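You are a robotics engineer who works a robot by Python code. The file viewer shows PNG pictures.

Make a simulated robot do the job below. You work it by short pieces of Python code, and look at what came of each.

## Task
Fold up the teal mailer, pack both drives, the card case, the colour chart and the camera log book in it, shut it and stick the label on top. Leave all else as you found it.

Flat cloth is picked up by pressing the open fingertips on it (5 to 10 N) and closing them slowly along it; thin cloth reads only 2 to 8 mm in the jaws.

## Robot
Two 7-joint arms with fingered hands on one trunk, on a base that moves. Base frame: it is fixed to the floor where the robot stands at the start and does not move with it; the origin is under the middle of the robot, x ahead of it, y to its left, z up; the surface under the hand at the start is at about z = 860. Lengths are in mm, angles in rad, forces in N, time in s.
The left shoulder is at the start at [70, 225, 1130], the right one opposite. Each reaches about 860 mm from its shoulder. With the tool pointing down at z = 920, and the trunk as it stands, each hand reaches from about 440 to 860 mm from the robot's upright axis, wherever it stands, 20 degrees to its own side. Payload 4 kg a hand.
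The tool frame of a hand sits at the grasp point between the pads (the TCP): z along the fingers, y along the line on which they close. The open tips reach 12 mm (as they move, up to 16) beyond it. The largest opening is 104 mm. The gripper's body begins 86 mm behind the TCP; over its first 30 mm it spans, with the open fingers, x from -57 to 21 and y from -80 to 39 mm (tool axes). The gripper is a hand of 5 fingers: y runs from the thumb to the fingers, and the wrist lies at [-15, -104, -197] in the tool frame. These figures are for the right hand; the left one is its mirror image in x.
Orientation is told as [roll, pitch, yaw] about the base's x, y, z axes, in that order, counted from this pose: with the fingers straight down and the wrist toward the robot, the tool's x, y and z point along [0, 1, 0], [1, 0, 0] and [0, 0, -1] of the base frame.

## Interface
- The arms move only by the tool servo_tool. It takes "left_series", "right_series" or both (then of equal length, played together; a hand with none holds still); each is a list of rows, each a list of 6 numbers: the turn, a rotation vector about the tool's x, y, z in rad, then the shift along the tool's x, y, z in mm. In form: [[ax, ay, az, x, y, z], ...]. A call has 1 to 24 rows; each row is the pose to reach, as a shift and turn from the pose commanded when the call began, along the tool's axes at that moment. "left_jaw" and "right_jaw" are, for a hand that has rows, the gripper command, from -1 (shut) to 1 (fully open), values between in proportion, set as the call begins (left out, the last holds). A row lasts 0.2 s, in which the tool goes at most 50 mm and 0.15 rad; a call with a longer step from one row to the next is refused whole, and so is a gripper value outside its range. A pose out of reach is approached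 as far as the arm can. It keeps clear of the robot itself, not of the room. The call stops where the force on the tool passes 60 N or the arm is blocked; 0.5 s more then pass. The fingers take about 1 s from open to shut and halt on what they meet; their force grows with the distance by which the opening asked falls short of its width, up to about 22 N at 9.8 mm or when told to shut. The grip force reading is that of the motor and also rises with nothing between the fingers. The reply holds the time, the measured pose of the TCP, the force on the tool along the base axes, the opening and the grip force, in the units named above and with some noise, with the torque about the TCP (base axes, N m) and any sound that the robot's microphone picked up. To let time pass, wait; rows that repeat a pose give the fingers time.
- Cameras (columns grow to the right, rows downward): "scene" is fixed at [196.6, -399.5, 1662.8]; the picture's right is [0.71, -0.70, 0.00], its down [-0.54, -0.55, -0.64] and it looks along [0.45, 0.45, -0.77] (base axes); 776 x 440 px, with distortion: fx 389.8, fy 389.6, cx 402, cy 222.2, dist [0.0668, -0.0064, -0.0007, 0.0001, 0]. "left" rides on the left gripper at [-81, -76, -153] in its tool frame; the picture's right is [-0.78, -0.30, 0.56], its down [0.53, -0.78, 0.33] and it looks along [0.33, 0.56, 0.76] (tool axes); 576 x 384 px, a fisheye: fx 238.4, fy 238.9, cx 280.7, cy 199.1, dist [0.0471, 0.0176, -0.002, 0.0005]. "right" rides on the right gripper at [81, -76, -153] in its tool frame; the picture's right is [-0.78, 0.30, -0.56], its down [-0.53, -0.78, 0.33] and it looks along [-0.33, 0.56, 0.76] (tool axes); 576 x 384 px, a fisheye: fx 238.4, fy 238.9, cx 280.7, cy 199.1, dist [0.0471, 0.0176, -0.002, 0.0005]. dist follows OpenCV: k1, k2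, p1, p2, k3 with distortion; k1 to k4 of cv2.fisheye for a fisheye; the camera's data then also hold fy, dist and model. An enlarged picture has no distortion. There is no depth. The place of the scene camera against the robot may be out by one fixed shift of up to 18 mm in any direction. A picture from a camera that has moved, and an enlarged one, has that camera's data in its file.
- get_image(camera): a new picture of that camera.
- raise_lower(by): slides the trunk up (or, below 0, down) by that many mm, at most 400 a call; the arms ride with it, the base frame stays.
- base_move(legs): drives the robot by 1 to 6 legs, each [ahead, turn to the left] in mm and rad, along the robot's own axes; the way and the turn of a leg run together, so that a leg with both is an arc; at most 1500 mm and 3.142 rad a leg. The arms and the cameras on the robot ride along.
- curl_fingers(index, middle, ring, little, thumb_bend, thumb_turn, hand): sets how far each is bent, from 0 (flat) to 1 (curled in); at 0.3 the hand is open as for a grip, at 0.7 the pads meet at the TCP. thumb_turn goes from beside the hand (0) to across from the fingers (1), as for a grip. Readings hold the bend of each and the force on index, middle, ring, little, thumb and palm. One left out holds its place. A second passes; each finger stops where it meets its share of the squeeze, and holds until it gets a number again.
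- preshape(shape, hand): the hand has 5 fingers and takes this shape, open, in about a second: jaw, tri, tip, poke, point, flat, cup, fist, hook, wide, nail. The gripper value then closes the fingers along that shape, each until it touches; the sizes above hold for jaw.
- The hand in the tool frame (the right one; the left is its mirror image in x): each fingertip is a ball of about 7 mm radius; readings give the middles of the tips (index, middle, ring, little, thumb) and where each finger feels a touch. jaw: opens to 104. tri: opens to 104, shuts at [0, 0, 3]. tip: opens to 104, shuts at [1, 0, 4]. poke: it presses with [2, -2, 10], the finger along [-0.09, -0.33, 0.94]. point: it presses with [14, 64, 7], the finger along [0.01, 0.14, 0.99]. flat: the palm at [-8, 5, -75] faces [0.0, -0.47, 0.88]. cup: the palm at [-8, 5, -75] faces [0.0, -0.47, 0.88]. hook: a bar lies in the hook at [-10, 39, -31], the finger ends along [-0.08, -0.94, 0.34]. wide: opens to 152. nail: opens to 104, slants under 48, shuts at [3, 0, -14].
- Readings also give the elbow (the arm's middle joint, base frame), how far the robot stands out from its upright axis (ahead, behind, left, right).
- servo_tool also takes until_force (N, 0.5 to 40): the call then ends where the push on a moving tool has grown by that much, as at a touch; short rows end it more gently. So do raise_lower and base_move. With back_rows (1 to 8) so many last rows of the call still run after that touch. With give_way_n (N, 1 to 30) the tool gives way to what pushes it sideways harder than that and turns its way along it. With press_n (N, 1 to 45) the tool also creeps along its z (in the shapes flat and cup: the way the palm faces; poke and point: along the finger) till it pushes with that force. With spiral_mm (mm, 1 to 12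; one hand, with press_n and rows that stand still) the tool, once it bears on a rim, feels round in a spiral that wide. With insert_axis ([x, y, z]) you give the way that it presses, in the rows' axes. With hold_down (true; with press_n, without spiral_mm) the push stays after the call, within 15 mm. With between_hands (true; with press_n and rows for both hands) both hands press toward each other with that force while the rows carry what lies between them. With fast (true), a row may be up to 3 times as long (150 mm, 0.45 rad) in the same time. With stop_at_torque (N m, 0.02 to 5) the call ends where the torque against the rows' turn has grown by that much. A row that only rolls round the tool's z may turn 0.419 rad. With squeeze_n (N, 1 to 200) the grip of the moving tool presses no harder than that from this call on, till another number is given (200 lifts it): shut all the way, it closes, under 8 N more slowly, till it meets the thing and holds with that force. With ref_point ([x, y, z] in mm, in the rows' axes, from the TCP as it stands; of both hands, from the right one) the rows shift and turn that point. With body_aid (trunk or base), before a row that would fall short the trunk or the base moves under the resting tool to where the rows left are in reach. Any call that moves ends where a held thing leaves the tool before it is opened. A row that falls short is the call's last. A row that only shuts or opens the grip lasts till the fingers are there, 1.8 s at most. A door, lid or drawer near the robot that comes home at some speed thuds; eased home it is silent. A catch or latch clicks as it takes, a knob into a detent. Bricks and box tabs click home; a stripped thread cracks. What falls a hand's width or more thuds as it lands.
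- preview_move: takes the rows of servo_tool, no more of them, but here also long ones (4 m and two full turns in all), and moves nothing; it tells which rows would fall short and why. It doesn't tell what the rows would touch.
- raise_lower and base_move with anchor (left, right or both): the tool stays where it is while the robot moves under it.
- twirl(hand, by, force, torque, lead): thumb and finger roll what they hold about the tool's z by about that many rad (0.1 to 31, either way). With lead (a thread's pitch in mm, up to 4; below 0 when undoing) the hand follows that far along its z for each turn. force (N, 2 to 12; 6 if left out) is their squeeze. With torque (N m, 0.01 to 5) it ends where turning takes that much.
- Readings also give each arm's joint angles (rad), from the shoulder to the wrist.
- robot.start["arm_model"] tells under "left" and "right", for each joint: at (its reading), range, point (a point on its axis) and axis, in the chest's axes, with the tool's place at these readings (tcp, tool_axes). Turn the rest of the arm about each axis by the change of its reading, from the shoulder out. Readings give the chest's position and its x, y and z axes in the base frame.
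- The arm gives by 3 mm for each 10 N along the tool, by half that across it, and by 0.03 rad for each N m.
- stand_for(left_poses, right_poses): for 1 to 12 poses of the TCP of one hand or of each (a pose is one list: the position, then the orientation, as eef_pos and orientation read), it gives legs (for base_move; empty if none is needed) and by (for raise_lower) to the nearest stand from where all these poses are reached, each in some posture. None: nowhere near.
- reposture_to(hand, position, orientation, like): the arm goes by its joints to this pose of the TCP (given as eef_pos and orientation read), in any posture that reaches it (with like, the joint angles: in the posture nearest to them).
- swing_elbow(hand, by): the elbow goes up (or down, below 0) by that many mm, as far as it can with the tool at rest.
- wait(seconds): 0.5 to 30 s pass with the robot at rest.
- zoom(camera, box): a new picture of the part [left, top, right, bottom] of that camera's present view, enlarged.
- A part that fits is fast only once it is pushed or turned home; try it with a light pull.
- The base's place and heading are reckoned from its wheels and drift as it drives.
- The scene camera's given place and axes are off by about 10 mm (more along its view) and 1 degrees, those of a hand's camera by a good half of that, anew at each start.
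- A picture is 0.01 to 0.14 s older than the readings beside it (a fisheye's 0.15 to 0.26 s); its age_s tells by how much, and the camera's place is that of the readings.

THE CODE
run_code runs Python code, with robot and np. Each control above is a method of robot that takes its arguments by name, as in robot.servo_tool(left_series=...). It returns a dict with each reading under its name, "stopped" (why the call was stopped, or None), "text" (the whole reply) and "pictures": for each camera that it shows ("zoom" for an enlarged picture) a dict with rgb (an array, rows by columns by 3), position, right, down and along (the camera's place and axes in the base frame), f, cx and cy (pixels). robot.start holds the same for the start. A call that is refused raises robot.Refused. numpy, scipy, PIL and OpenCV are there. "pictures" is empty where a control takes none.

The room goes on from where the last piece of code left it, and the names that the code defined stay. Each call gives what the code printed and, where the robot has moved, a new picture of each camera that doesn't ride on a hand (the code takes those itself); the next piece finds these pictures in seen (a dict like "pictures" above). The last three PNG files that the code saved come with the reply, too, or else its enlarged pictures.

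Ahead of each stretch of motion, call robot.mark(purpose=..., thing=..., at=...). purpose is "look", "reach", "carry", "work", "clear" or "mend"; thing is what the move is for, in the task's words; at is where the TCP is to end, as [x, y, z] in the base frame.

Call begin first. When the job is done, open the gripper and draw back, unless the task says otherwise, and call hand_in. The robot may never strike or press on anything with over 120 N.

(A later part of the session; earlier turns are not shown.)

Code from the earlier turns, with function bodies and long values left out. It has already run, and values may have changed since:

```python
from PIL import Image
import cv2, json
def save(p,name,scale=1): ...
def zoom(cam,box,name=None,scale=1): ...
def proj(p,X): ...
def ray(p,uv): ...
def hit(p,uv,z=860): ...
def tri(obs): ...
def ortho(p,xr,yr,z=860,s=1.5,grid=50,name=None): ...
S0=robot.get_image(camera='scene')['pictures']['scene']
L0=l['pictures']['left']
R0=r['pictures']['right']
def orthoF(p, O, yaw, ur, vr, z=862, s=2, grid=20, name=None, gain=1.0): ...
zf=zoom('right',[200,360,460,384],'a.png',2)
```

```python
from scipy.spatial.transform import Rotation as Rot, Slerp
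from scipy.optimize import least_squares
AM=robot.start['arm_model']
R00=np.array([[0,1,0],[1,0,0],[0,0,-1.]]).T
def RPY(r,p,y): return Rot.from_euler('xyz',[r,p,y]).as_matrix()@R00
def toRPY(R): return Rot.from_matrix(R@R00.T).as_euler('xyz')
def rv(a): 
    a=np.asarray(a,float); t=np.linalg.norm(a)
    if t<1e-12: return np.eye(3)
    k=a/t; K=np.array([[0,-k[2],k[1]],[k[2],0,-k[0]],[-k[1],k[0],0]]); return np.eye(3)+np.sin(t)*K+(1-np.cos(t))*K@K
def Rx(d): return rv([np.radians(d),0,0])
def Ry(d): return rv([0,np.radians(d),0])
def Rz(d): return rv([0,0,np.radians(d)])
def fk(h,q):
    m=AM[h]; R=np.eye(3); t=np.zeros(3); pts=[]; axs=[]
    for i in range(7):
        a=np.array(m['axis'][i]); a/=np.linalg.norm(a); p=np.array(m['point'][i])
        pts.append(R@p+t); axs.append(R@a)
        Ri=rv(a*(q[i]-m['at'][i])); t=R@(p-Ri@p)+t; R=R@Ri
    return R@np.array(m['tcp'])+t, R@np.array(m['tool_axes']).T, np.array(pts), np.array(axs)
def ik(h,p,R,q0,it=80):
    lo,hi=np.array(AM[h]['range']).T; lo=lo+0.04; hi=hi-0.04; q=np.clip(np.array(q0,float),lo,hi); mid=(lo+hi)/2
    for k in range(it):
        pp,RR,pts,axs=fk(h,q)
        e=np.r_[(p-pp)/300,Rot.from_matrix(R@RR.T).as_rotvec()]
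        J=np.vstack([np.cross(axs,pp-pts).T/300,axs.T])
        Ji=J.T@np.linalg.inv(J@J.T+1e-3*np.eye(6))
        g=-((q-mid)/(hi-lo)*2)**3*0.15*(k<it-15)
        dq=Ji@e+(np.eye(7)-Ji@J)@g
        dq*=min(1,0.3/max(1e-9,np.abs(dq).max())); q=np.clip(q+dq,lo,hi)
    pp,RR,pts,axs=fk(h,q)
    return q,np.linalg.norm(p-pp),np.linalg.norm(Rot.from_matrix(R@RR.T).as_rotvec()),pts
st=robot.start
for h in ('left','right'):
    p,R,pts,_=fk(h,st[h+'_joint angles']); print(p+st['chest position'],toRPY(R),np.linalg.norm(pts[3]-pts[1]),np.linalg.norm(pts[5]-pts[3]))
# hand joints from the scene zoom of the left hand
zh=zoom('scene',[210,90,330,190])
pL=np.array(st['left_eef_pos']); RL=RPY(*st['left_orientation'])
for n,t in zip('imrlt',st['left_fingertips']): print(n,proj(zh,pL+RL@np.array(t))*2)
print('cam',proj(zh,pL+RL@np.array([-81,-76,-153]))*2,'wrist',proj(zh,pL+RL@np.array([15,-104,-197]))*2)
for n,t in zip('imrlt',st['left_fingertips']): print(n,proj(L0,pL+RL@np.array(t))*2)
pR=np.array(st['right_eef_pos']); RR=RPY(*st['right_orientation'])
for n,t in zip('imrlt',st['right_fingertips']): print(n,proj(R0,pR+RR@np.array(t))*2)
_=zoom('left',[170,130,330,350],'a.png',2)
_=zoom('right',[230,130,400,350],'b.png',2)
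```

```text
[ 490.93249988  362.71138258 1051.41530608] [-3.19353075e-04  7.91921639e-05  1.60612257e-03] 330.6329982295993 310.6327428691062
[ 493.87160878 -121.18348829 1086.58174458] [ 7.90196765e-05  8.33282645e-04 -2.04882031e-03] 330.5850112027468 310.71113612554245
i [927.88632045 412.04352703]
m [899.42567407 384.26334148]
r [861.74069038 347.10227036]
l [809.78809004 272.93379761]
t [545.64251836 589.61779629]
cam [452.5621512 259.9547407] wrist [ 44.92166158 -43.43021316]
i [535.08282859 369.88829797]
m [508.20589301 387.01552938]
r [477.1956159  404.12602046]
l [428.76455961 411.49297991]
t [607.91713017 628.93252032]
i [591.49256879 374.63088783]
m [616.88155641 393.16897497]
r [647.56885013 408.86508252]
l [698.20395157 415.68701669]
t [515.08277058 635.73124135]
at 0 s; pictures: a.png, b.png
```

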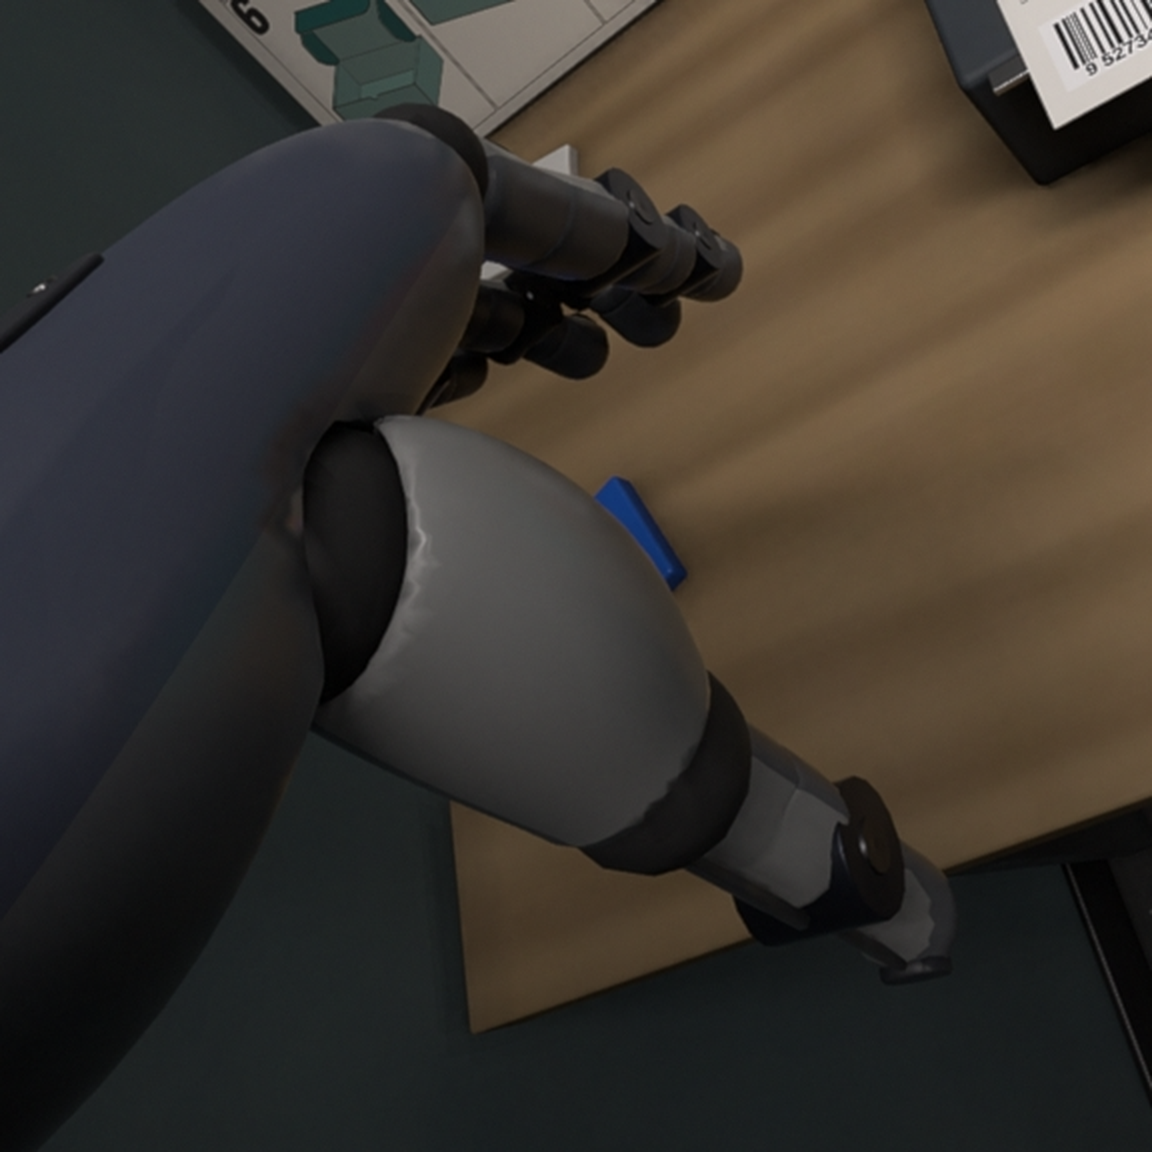

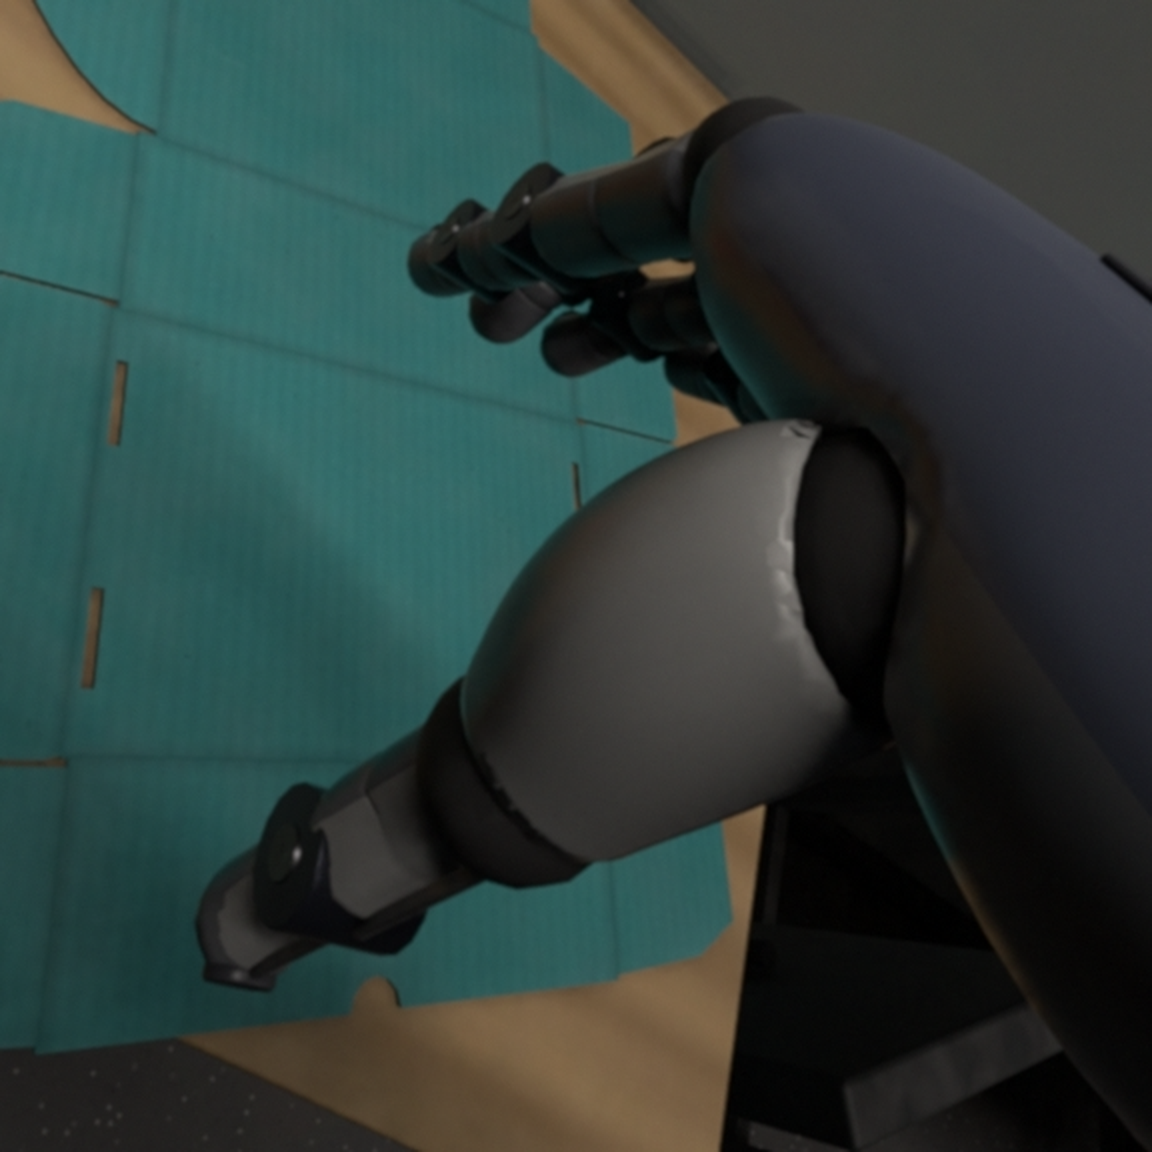

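```python
zlh=zoom('left',[170,130,330,350])
sc={'itip':(912,395),'iDIP':(895,372),'iPIP':(849,313),'iMCP':(757,190),'ttip':(522,585),'tIP':(532,521),'tMCP':(520,395),'tbase':(525,225)}
lc={'itip':(712,268),'iDIP':(702,235),'iPIP':(640,205),'iMCP':(430,150),'ttip':(905,920),'tIP':(872,850),'tMCP':(670,775),'tbase':(370,560)}
for k in sc:
    X,e=tri([(zh,(np.array(sc[k])+[20,11])/2),(zlh,np.array(lc[k])/2)])
    print(k,np.round(RL.T@(X-pL),1),np.round(e,1))
for n,t in zip('imrlt',st['left_fingertips']): print(n,proj(zlh,pL+RL@np.array(t))*2)
def onplane(p,uv,P0,n):
    d=ray(p,uv); o=np.asarray(p['position']); return o+d*((P0-o)@n)/(d@n)
for k,uv,x in [('cam',(355,183),-81),('back1',(600,65),10),('back2',(420,20),10),('back3',(720,110),5),('palm',(660,235),-15),('palm2',(440,240),-15),('ring',(230,200),-10)]:
    print(k,np.round(RL.T@(onplane(zh,(np.array(uv)+[20,11])/2,pL+RL@np.array([x,0,0]),RL[:,0])-pL)))
_=zoom('scene',[150,45,300,170],'a.png',2)
```

```text
itip [-11.1  55.3   0.4] [2.4 2.4]
iDIP [-19.   48.9 -15.7] [2. 2.]
iPIP [-21.6  39.5 -40.9] [2.5 2.5]
iMCP [-16.9  27.5 -82.3] [3. 3.]
ttip [ -8.1 -64.   -4.4] [1.1 1.1]
tIP [-19.5 -58.6 -29.5] [0.7 0.7]
tMCP [-19.6 -50.3 -64.7] [1.1 1.1]
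tbase [ -21.4  -35.2 -103.7] [4.3 4.3]
i [690.26212231 273.3280289 ]
m [629.85042524 311.55835308]
r [559.27370784 349.93839682]
l [445.9454096  366.92915074]
t [860.89967987 889.4889703 ]
cam [ -81.  -86. -175.]
back1 [  10.    9. -118.]
back2 [  10.  -30. -148.]
back3 [  5.  34. -96.]
palm [-15.   0. -85.]
palm2 [ -15.  -52. -110.]
ring [ -10.  -92. -139.]
at 0 s; pictures: a.png
```

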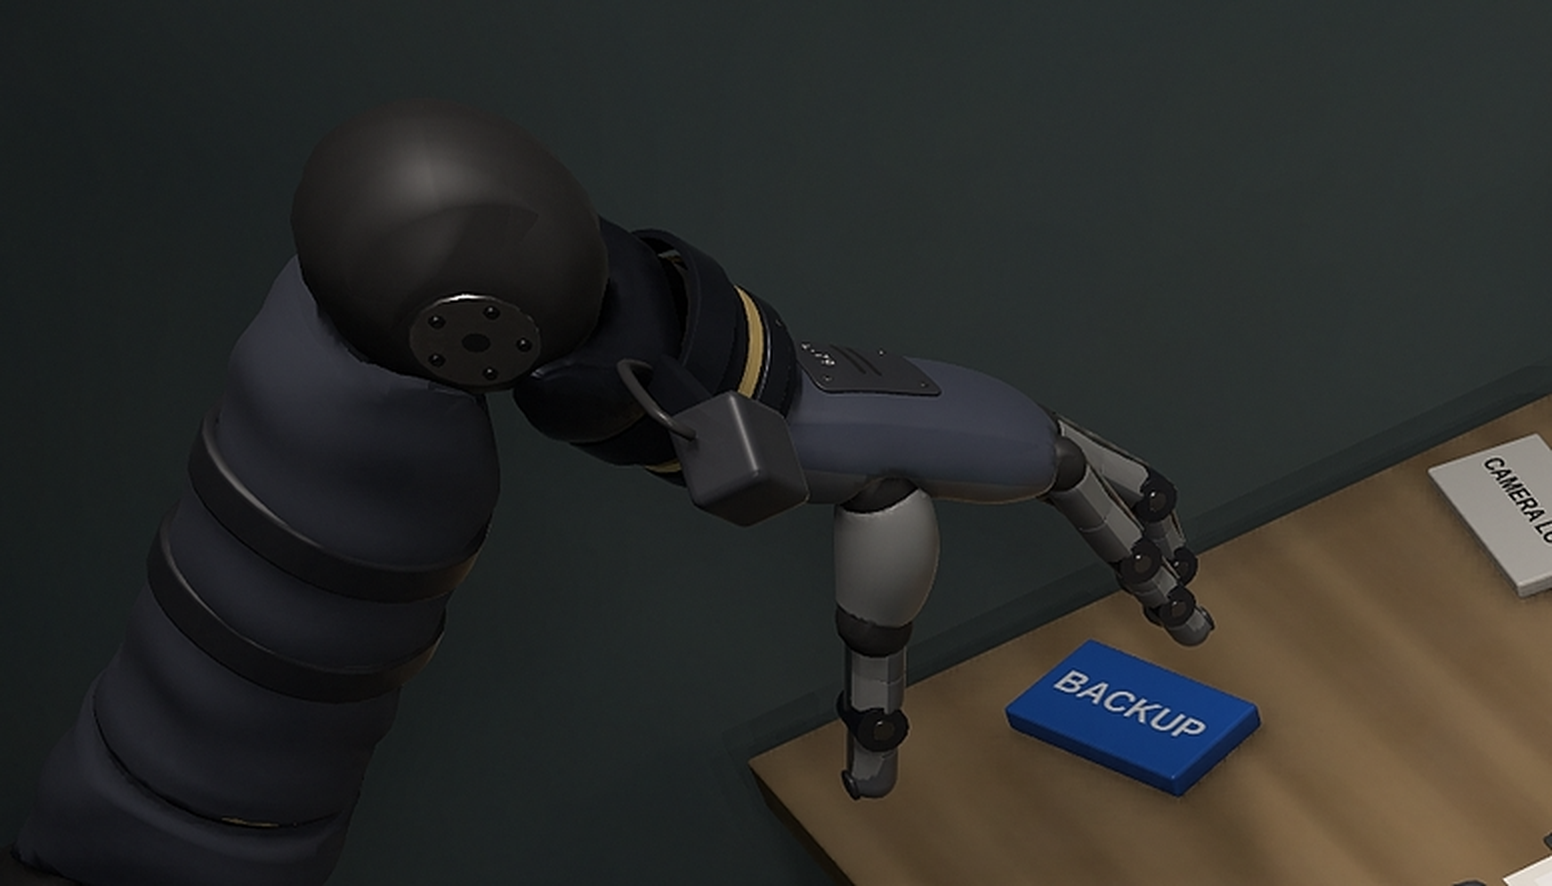

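```python
S={}
def upd(r):
    for k,v in r.items():
        if k not in('pictures','text'): S[k]=v
    return r
upd(robot.start)
def show(r,keys=None):
    print(r['text'])
def cam(c,name=None,scale=2):
    p=robot.get_image(camera=c)['pictures'][c]
    if name: save(p,name,scale)
    return p
robot.mark(purpose='reach',thing='teal mailer',at=[560,-260,1000])
r=upd(robot.base_move(legs=[[0,-1.47]])); show(r)
Lp=cam('left','a.png'); Rp=cam('right','b.png')
```

```text
time_s: 4.1
left_eef_pos: [417.5, -445.8, 1050.0]
left_orientation: [0.002, 0.001, -1.454]
left_wrist_force: [-0.4, 0.5, 0.7]
left_wrist_torque: [0.01, 0.02, -0.01]
left_finger_gap: 103.7
left_finger_force: 0.1
left_shape: jaw
left_bend: [0.3, 0.3, 0.3, 0.3, 0.3, 0.97]
left_finger forces: [0.1, 0.0, 0.0, 0.0, 0.0, 0.0]
left_fingertips: [[-5.9, 57.4, 3.8], [10.6, 59.0, 4.1], [28.0, 59.0, 0.6], [42.7, 56.8, -18.2], [0.6, -58.7, 1.9]]
left_joint angles: [0.806, 0.96, -0.108, 2.035, 1.047, -1.894, 0.463]
left_elbow: [517.0, -161.9, 1014.7]
right_eef_pos: [-60.2, -505.0, 1086.7]
right_orientation: [0.0, 0.002, -1.454]
right_wrist_force: [-0.4, -0.6, -0.5]
right_wrist_torque: [0.02, 0.02, 0.04]
right_finger_gap: 103.7
right_finger_force: 0.2
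right_shape: jaw
right_bend: [0.3, 0.3, 0.3, 0.3, 0.3, 0.97]
right_finger forces: [0.0, 0.1, 0.0, 0.0, 0.0, 0.0]
right_fingertips: [[5.3, 57.4, 3.0], [-11.2, 58.5, 4.2], [-28.0, 58.8, 0.4], [-43.4, 57.3, -18.9], [0.0, -59.0, 2.2]]
right_joint angles: [1.494, 0.595, -0.946, 2.053, 1.1, -1.958, 1.176]
right_elbow: [-351.7, -395.8, 1118.3]
trunk travel left (down, up): [-625.0, 315.0]
robot x, y, heading: [-2.1, -1.3, -1.453]
stands out: [570.0, 270.0, 574.0, 473.0]
chest position: [0.1, -0.3, 1130.1]
chest axes: [[0.1167, -0.9932, -0.0001], [0.9932, 0.1167, -0.0004], [0.0004, -0.0001, 1.0]]
at 4 s; pictures: scene, a.png, b.png
```

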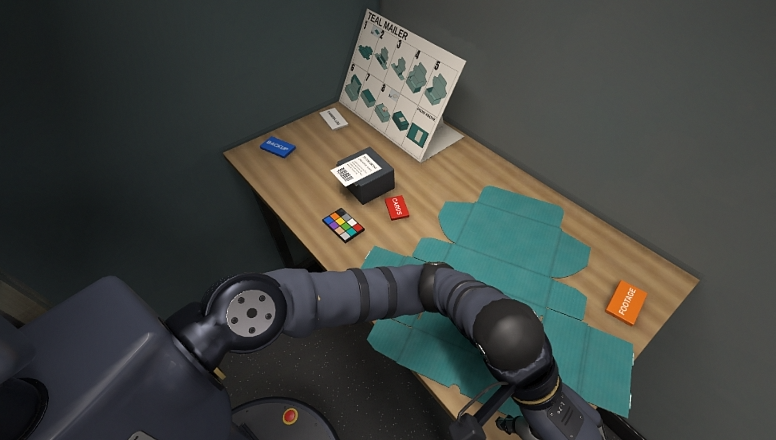

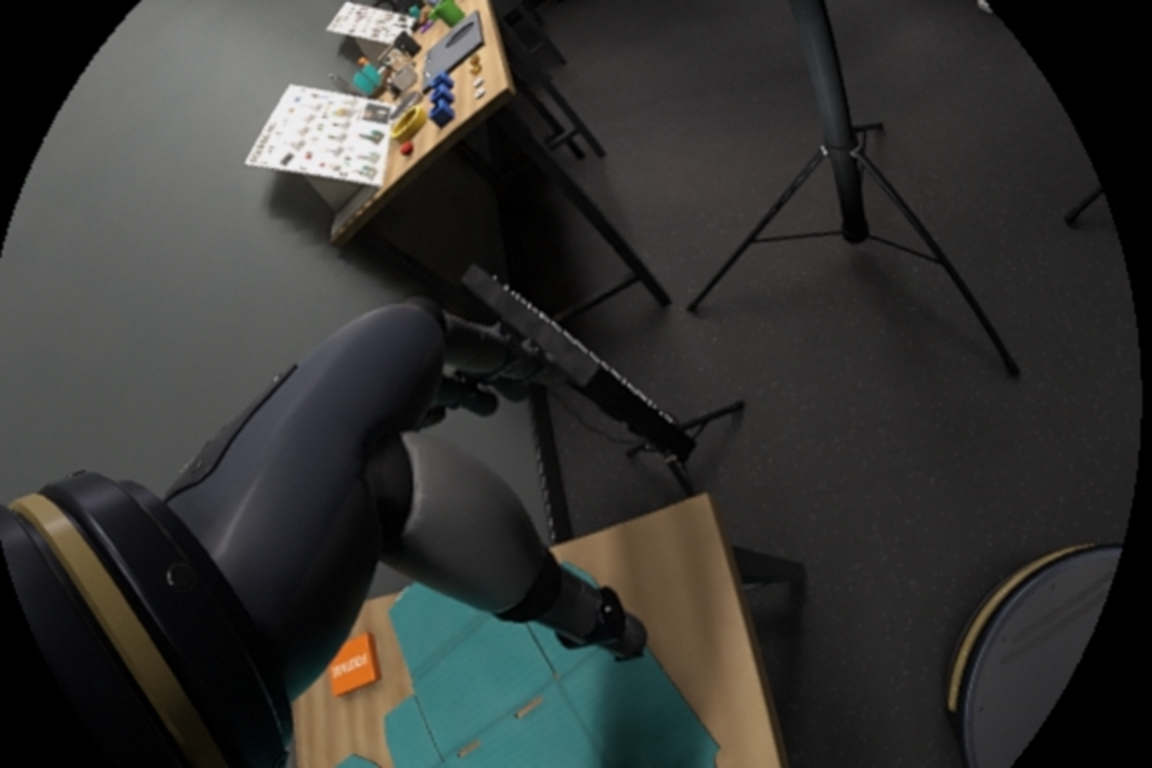

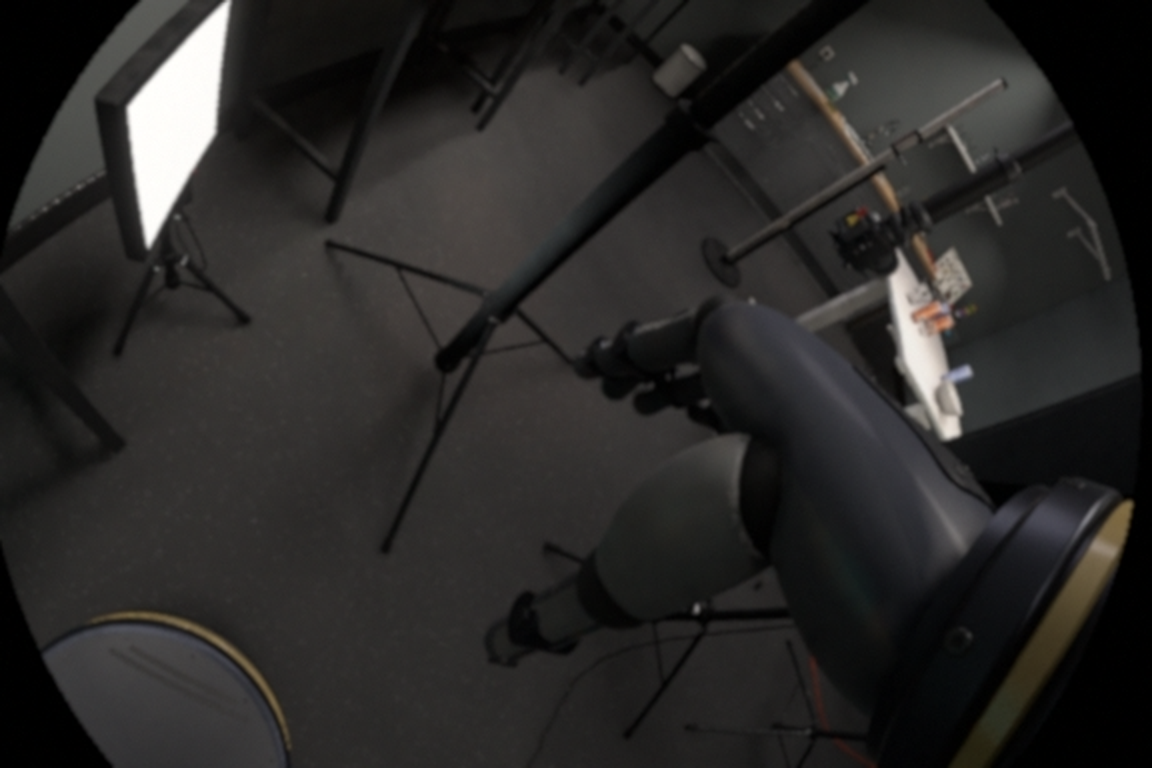

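```python
S1=seen['scene']; Lp1,Rp1=Lp,Rp
print('foot near',hit(Lp,(1012/2,372/2),0),hit(Rp,(385/2,550/2),0))
print('foot2',hit(Lp,(692/2,308/2),0),hit(Rp,(330/2,245/2),0))
print('collar',tri([(Lp,(843/2,152/2)),(Rp,(500/2,305/2))]))
print('col bottom',tri([(Lp,(855/2,237/2)),(Rp,(445/2,360/2))]))
print('panel top corner',tri([(Lp,(470/2,268/2)),(Rp,(235/2,-10/2))]),tri([(Lp,(590/2,385/2)),(Rp,(105/2,100/2))]))
print('table leg',hit(Lp,(800/2,572/2),0),hit(Rp,(120/2,445/2),0))
print('other foot',hit(Lp,(1070/2,220/2),0),hit(Rp,(548/2,547/2),0), hit(Rp,(628/2,735/2),0),hit(Rp,(690/2,728/2),0))
print('boom dirs',ray(Rp,(860/2,240/2)),ray(Rp,(1070/2,140/2)),Rp['position'])
zitems1=zoom('scene',[310,140,420,250],'c.png',2)
zitems2=zoom('scene',[250,95,360,170])
zfoot=zoom('scene',[590,270,660,335])
_=zoom('right',[390,40,560,170],'a.png',2)
_=zoom('left',[330,0,576,60],'b.png',2)
```

```text
foot near [-220.47862764 -642.51637658    0.        ] [-2.04688833e+02 -6.38267224e+02  2.27373675e-13]
foot2 [  442.71909518 -1247.03242419     0.        ] [  463.07464837 -1251.80267829     0.        ]
collar (array([  -43.60136594, -1114.13211146,   432.42951533]), [12.92744386244217, 12.927443862442813])
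col bottom (array([  -36.20632663, -1099.48714048,   146.23501487]), [7.553620373677739, 7.553620373677884])
panel top corner (array([ 650.40143696, -969.08190687,  784.91999922]), [0.5119148318036185, 0.5119148318036041]) (array([ 499.94539305, -652.98316149,  803.18228657]), [6.434845945232205, 6.434845945231869])
table leg [ 449.09962633 -435.4025896     0.        ] [ 468.62819509 -440.62822055    0.        ]
other foot [-639.19077169 -909.48426408    0.        ] [-618.35318206 -909.62399926    0.        ] [-1178.17759838  -503.4639294      0.        ] [-1462.2719484   -607.97732697     0.        ]
boom dirs [-0.43777088 -0.88188798 -0.17501499] [-0.45687667 -0.8574987   0.23655801] [  10.6 -418.6 1239.3]
at 4 s; pictures: c.png, a.png, b.png
```

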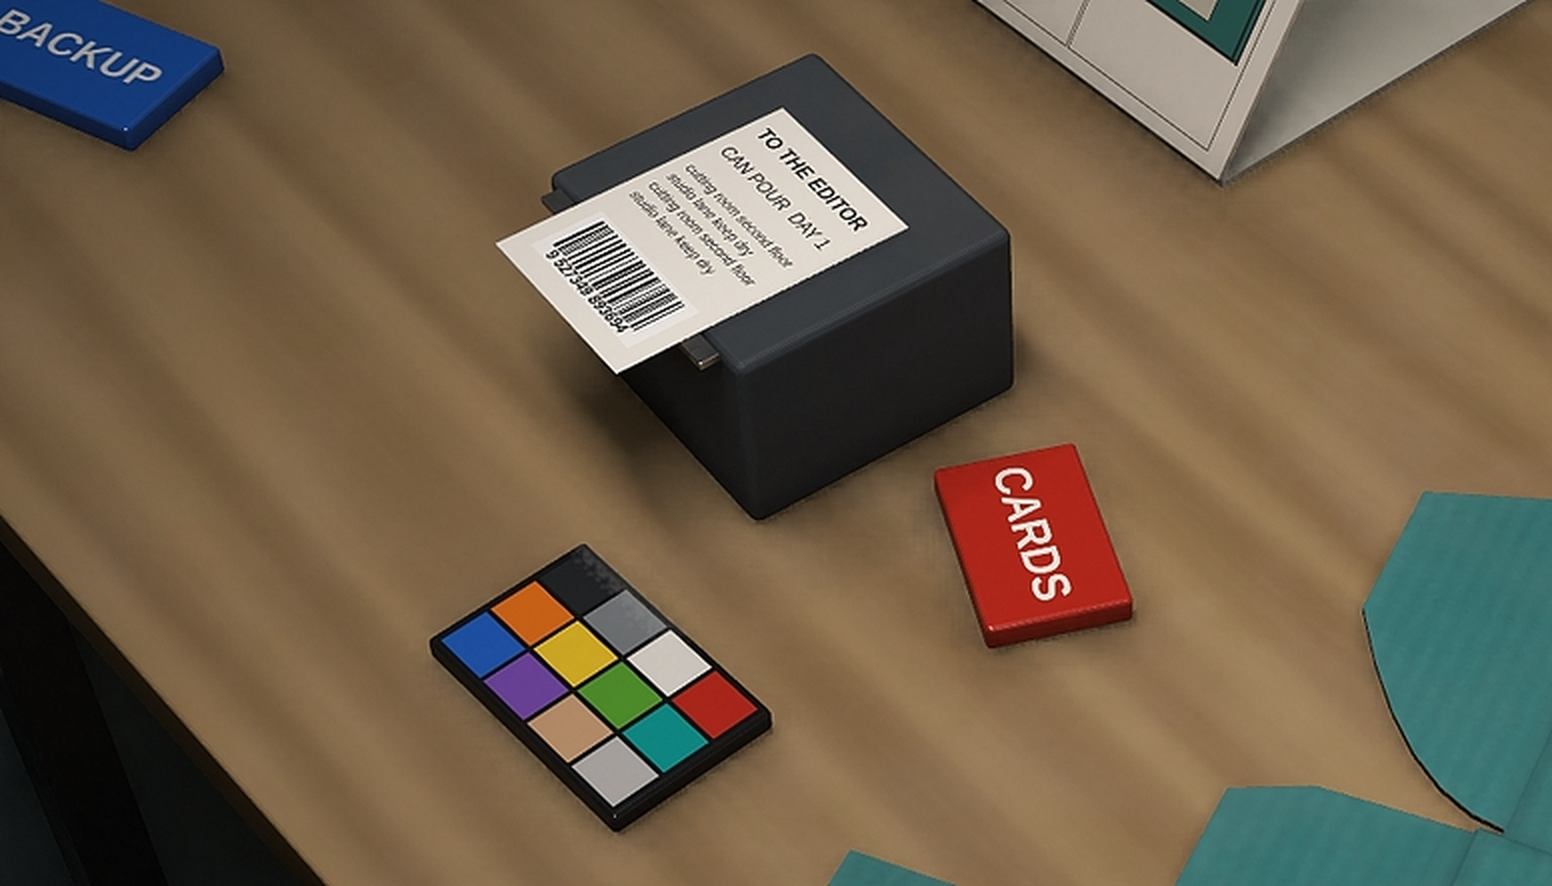

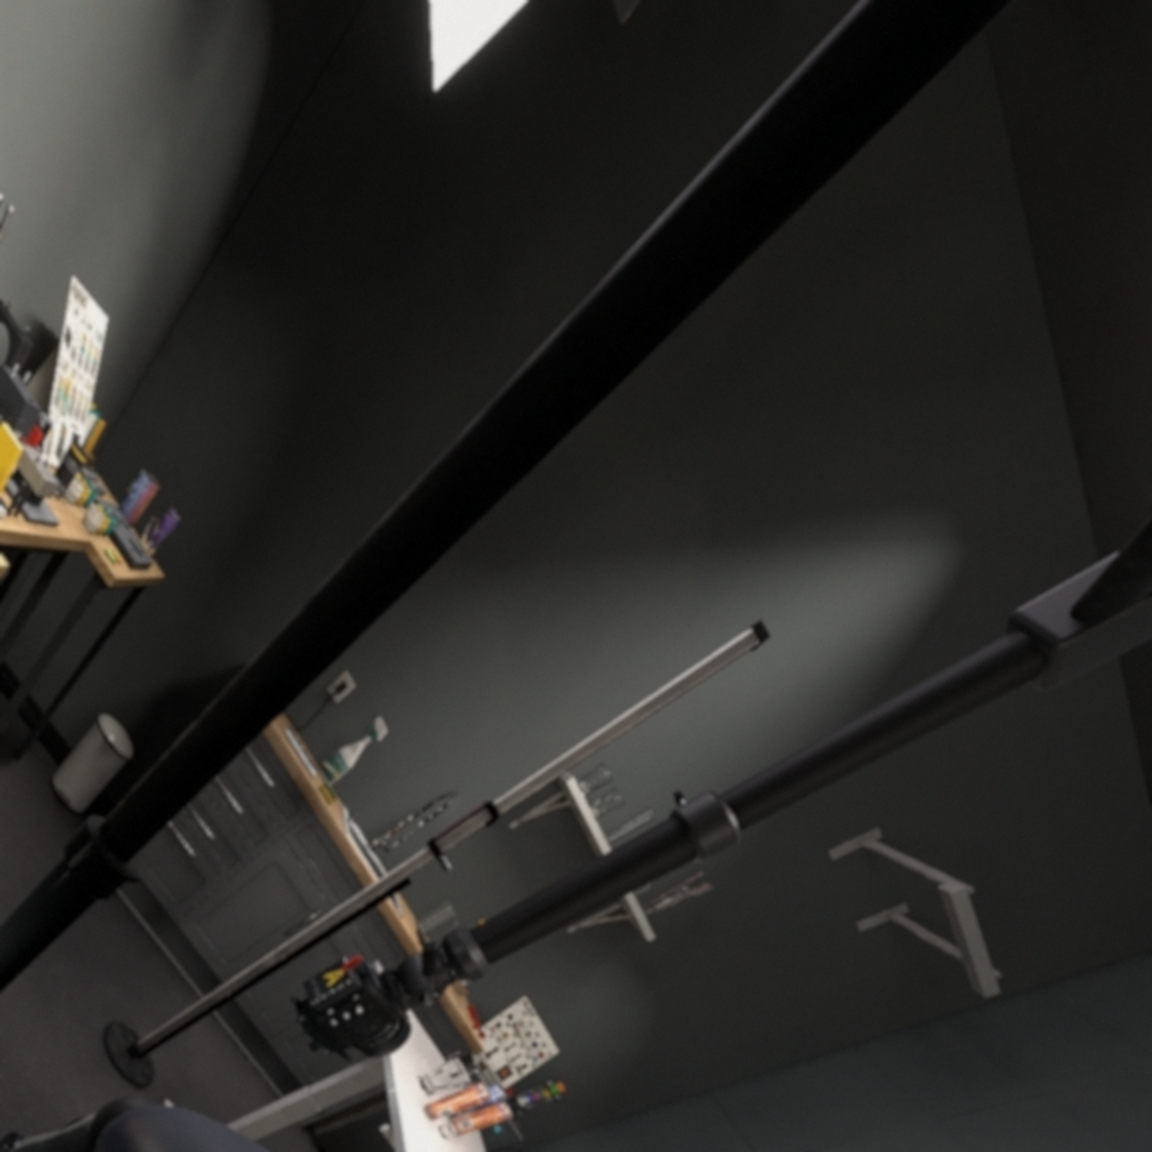

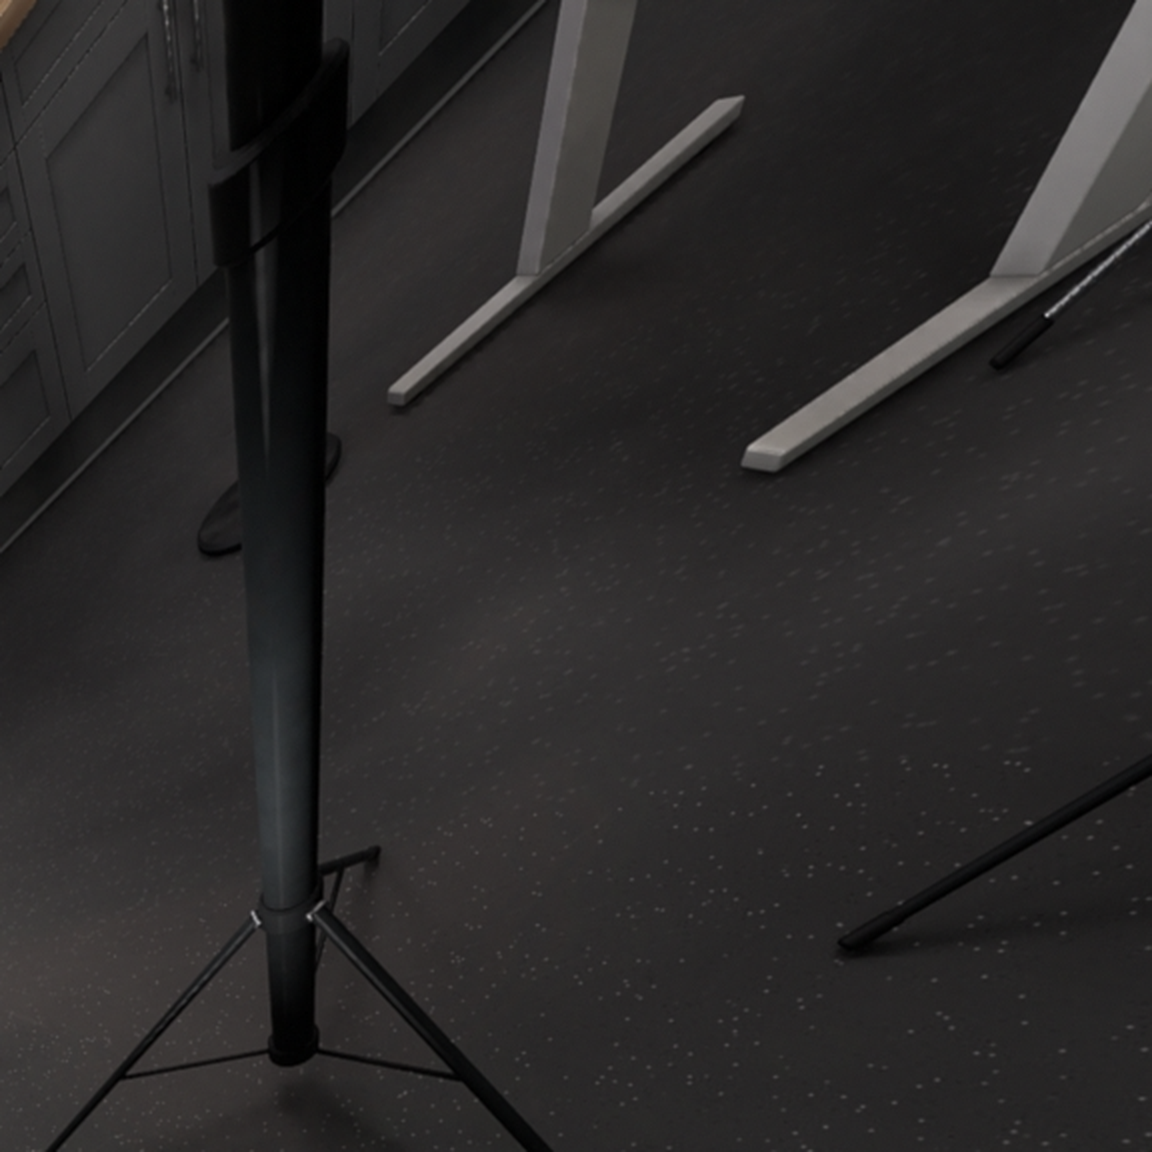

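```python
r=upd(robot.base_move(legs=[[315,0],[0,1.453+np.radians(12)+0.015]])); show(r)
Lp2=cam('left','a.png'); Rp2=cam('right','b.png')
```

```text
time_s: 10.3
left_eef_pos: [449.2, 137.4, 1050.7]
left_orientation: [0.0, 0.001, 0.19]
left_wrist_force: [0.8, -0.4, -0.2]
left_wrist_torque: [-0.04, -0.02, 0.01]
left_finger_gap: 103.7
left_finger_force: 0.0
left_shape: jaw
left_bend: [0.3, 0.3, 0.3, 0.3, 0.3, 0.97]
left_finger forces: [0.0, 0.0, 0.1, 0.1, 0.0, 0.0]
left_fingertips: [[-5.9, 57.4, 3.8], [10.6, 59.0, 4.1], [28.0, 59.0, 0.6], [42.7, 56.8, -18.2], [0.6, -58.7, 1.9]]
left_joint angles: [0.806, 0.96, -0.11, 2.033, 1.047, -1.894, 0.463]
left_elbow: [158.8, 217.7, 1011.3]
right_eef_pos: [543.2, -336.5, 1085.1]
right_orientation: [-0.001, 0.0, 0.189]
right_wrist_force: [-0.4, -0.1, -0.1]
right_wrist_torque: [0.0, -0.02, -0.05]
right_finger_gap: 103.7
right_finger_force: 0.0
right_shape: jaw
right_bend: [0.3, 0.3, 0.3, 0.3, 0.3, 0.97]
right_finger forces: [0.1, 0.0, 0.1, 0.1, 0.1, 0.1]
right_fingertips: [[5.3, 57.4, 3.0], [-11.2, 58.5, 4.2], [-28.0, 58.8, 0.4], [-43.4, 57.3, -18.9], [0.0, -59.0, 2.2]]
right_joint angles: [1.494, 0.595, -0.946, 2.054, 1.1, -1.958, 1.176]
right_elbow: [451.8, -632.8, 1121.7]
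trunk travel left (down, up): [-625.0, 315.0]
robot x, y, heading: [35.7, -311.2, 0.193]
stands out: [570.0, 270.0, 574.0, 474.0]
chest position: [35.5, -312.0, 1129.5]
chest axes: [[0.9819, 0.1894, -0.0002], [-0.1894, 0.9819, 0.0003], [0.0003, -0.0003, 1.0]]
at 10 s; pictures: scene, a.png, b.png
```

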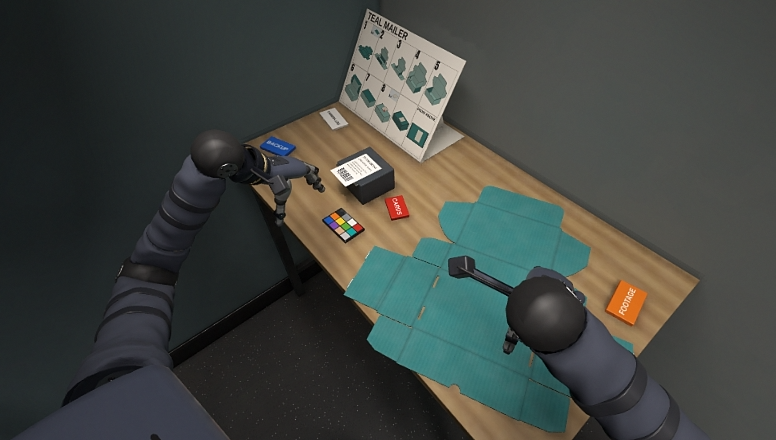

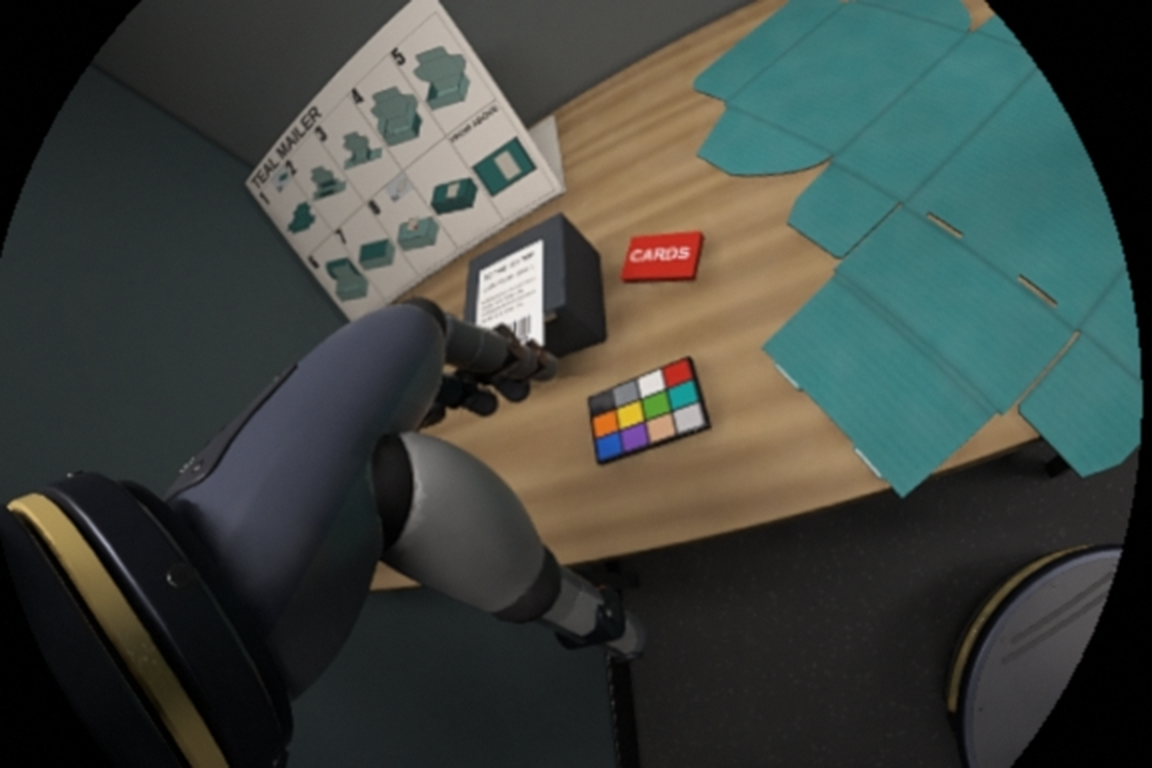

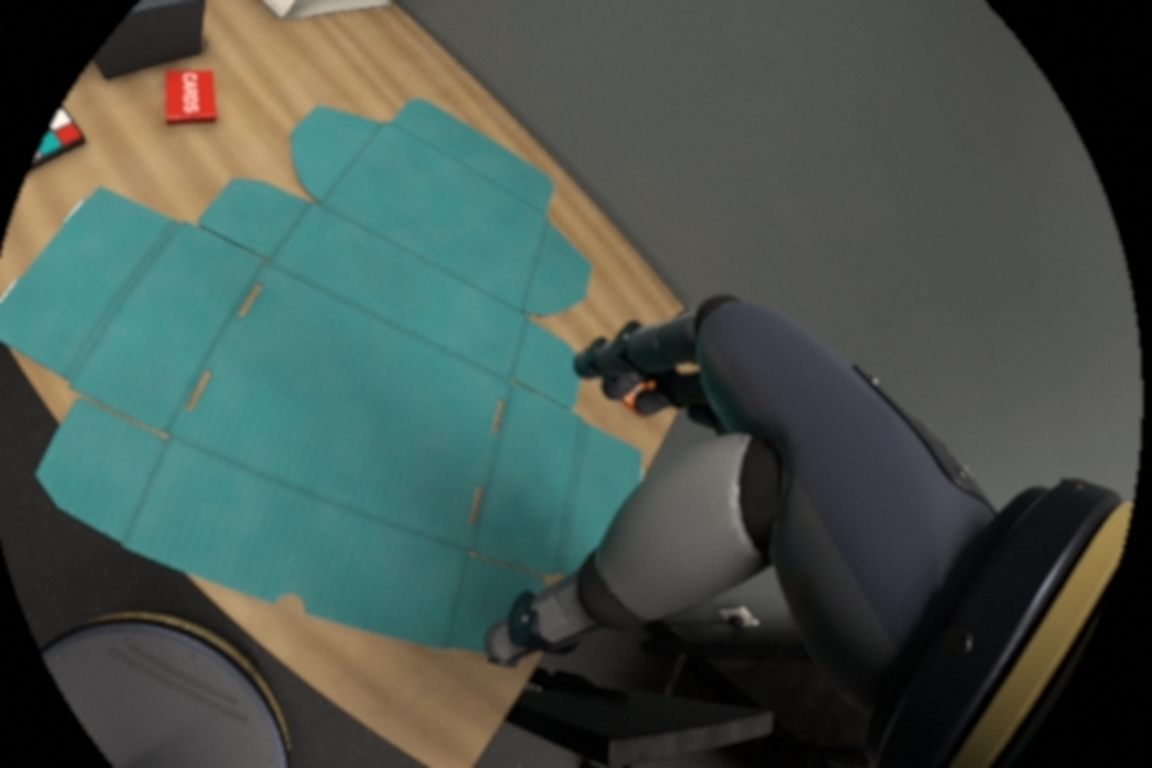

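```python
# ---- blank model (box frame: u away from robot, v left, w up from hinge plane)
def Hinge(p,axis,deg):
    R=rv(np.array(axis,float)*np.radians(deg)); T=np.eye(4); T[:3,:3]=R; p=np.array([p[0],p[1],0.]); T[:3,3]=p-R@p; return T
def panels(A):
    g=lambda k:A.get(k,0); P={}
    I=np.eye(4)
    P['base']=(I,[(-83,-126),(83,-126),(83,126),(-83,126)])
    TF=Hinge((-83,0),(0,1,0),g('F')); TB=Hinge((83,0),(0,-1,0),g('B'))
    P['F']=(TF,[(-83,-123),(-168,-123),(-168,-11),(-160,-8),(-157,0),(-160,8),(-168,11),(-168,123),(-83,123)])
    P['B']=(TB,[(83,-123),(168,-123),(168,123),(83,123)])
    TD=TB@Hinge((168,0),(0,-1,0),g('D')); P['D']=(TD,[(168,-117),(330,-117),(330,117),(168,117)])
    TT=TD@Hinge((330,0),(0,-1,0),g('T')); P['T']=(TT,[(330,-112),(388,-112),(403.5,-105.5),(410,-90),(410,90),(403.5,105.5),(388,112),(330,112)])
    for n,s in(('L',1),('R',-1)):
        for w,T,e in(('F',TF,-1),('B',TB,1)):
            P[w+n]=(T@Hinge((0,123*s),(s,0,0),g(w+n)),[(e*86,123*s),(e*86,197*s),(e*91,201*s),(e*150,201*s),(e*162.5,175*s),(e*166,123*s)])
        P['W'+n]=(TD@Hinge((0,117*s),(s,0,0),g('W'+n)),[(170,117*s),(175,135*s),(185,151*s),(208,173*s),(238,191*s),(298,191*s),(322,117*s)])
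        TO=Hinge((0,126*s),(s,0,0),g('O'+n)); P['O'+n]=(TO,[(-84.7,126*s),(84.7,126*s),(84.7,211*s),(-84.7,211*s)])
        TS=TO@Hinge((0,211*s),(s,0,0),g('I'+n)/2); P['S'+n]=(TS,[(-81,211*s),(81,211*s),(81,217.5*s),(-81,217.5*s)])
        TI=TS@Hinge((0,217.5*s),(s,0,0),g('I'+n)/2); P['I'+n]=(TI,[(-81,217.5*s),(81,217.5*s),(78,300.5*s),(-78,300.5*s)])
    return P
BOX=dict(x=595.,y=-240.,yaw=21.,z=861.)
def TB_(B=None):
    B=B or BOX; T=np.eye(4); T[:3,:3]=Rz(B['yaw']); T[:3,3]=[B['x'],B['y'],B['z']]; return T
def ap(T,X): return np.asarray(X,float)@T[:3,:3].T+T[:3,3]
def polys(A,B=None):
    T0=TB_(B); return {k:ap(T0@T,[(a,b,0) for a,b in pl]) for k,(T,pl) in panels(A).items()}
CAL={'left':np.zeros(6),'right':np.zeros(6),'scene':np.zeros(6)}
def cor(p,c,d=None):
    d=CAL[c] if d is None else d
    M=np.array([p['right'],p['down'],p['along']]).T; u_,_,vt=np.linalg.svd(M); M=u_@vt
    M2=M@rv(np.radians(d[3:])); q=dict(p); q['position']=np.asarray(p['position'])+M@d[:3]; q['right'],q['down'],q['along']=M2.T; return q
def draw(p,lines=(),pts=(),name=None,scale=2,gain=1.2,col=(255,255,0)):
    im=cv2.resize(p['rgb'],None,fx=scale,fy=scale,interpolation=cv2.INTER_CUBIC); im=np.clip(im*float(gain),0,255).astype(np.uint8)
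    for L in lines:
        L=np.asarray(L); Q=np.concatenate([np.linspace(L[i],L[(i+1)%len(L)],10) for i in range(len(L))])
        U=(proj(p,Q)+0.5)*scale-0.5
        for a,b in zip(U[:-1],U[1:]):
            if np.abs(a).max()<5000 and np.abs(b).max()<5000: cv2.line(im,tuple(int(x) for x in np.round(a*8)),tuple(int(x) for x in np.round(b*8)),col,1,cv2.LINE_AA,3)
    for X in pts:
        u=(proj(p,X)+0.5)*scale-0.5; rr=np.linalg.norm(proj(p,X+7*np.asarray(p['right']))-proj(p,X))*scale
        if np.abs(u).max()<5000: cv2.circle(im,tuple(int(x) for x in np.round(u)),int(min(200,round(rr))),(255,80,255),1,cv2.LINE_AA)
    if name: Image.fromarray(im).save(name)
    return im
def pose(h): return np.array(S[h+'_eef_pos'],float),RPY(*S[h+'_orientation'])
def tips(h):
    p,R=pose(h); return np.array(S[h+'_fingertips'])@R.T+p
Z={}
Z['r1']=zoom('right',[0,80,230,310]); Z['r2']=zoom('right',[150,40,350,340]); Z['l1']=zoom('left',[340,0,570,260]); Z['s1']=zoom('scene',[335,170,650,440])
Z['r3']=zoom('right',[230,130,400,350]); Z['l3']=zoom('left',[170,130,330,350])
PL=list(polys({}).values()); TP=list(tips('left'))+list(tips('right'))
draw(Z['r2'],PL,TP,'a.png');draw(Z['l1'],PL,TP,'b.png');_=draw(Z['s1'],PL,TP,'c.png')
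```

```text
at 10 s; pictures: a.png, b.png, c.png
```

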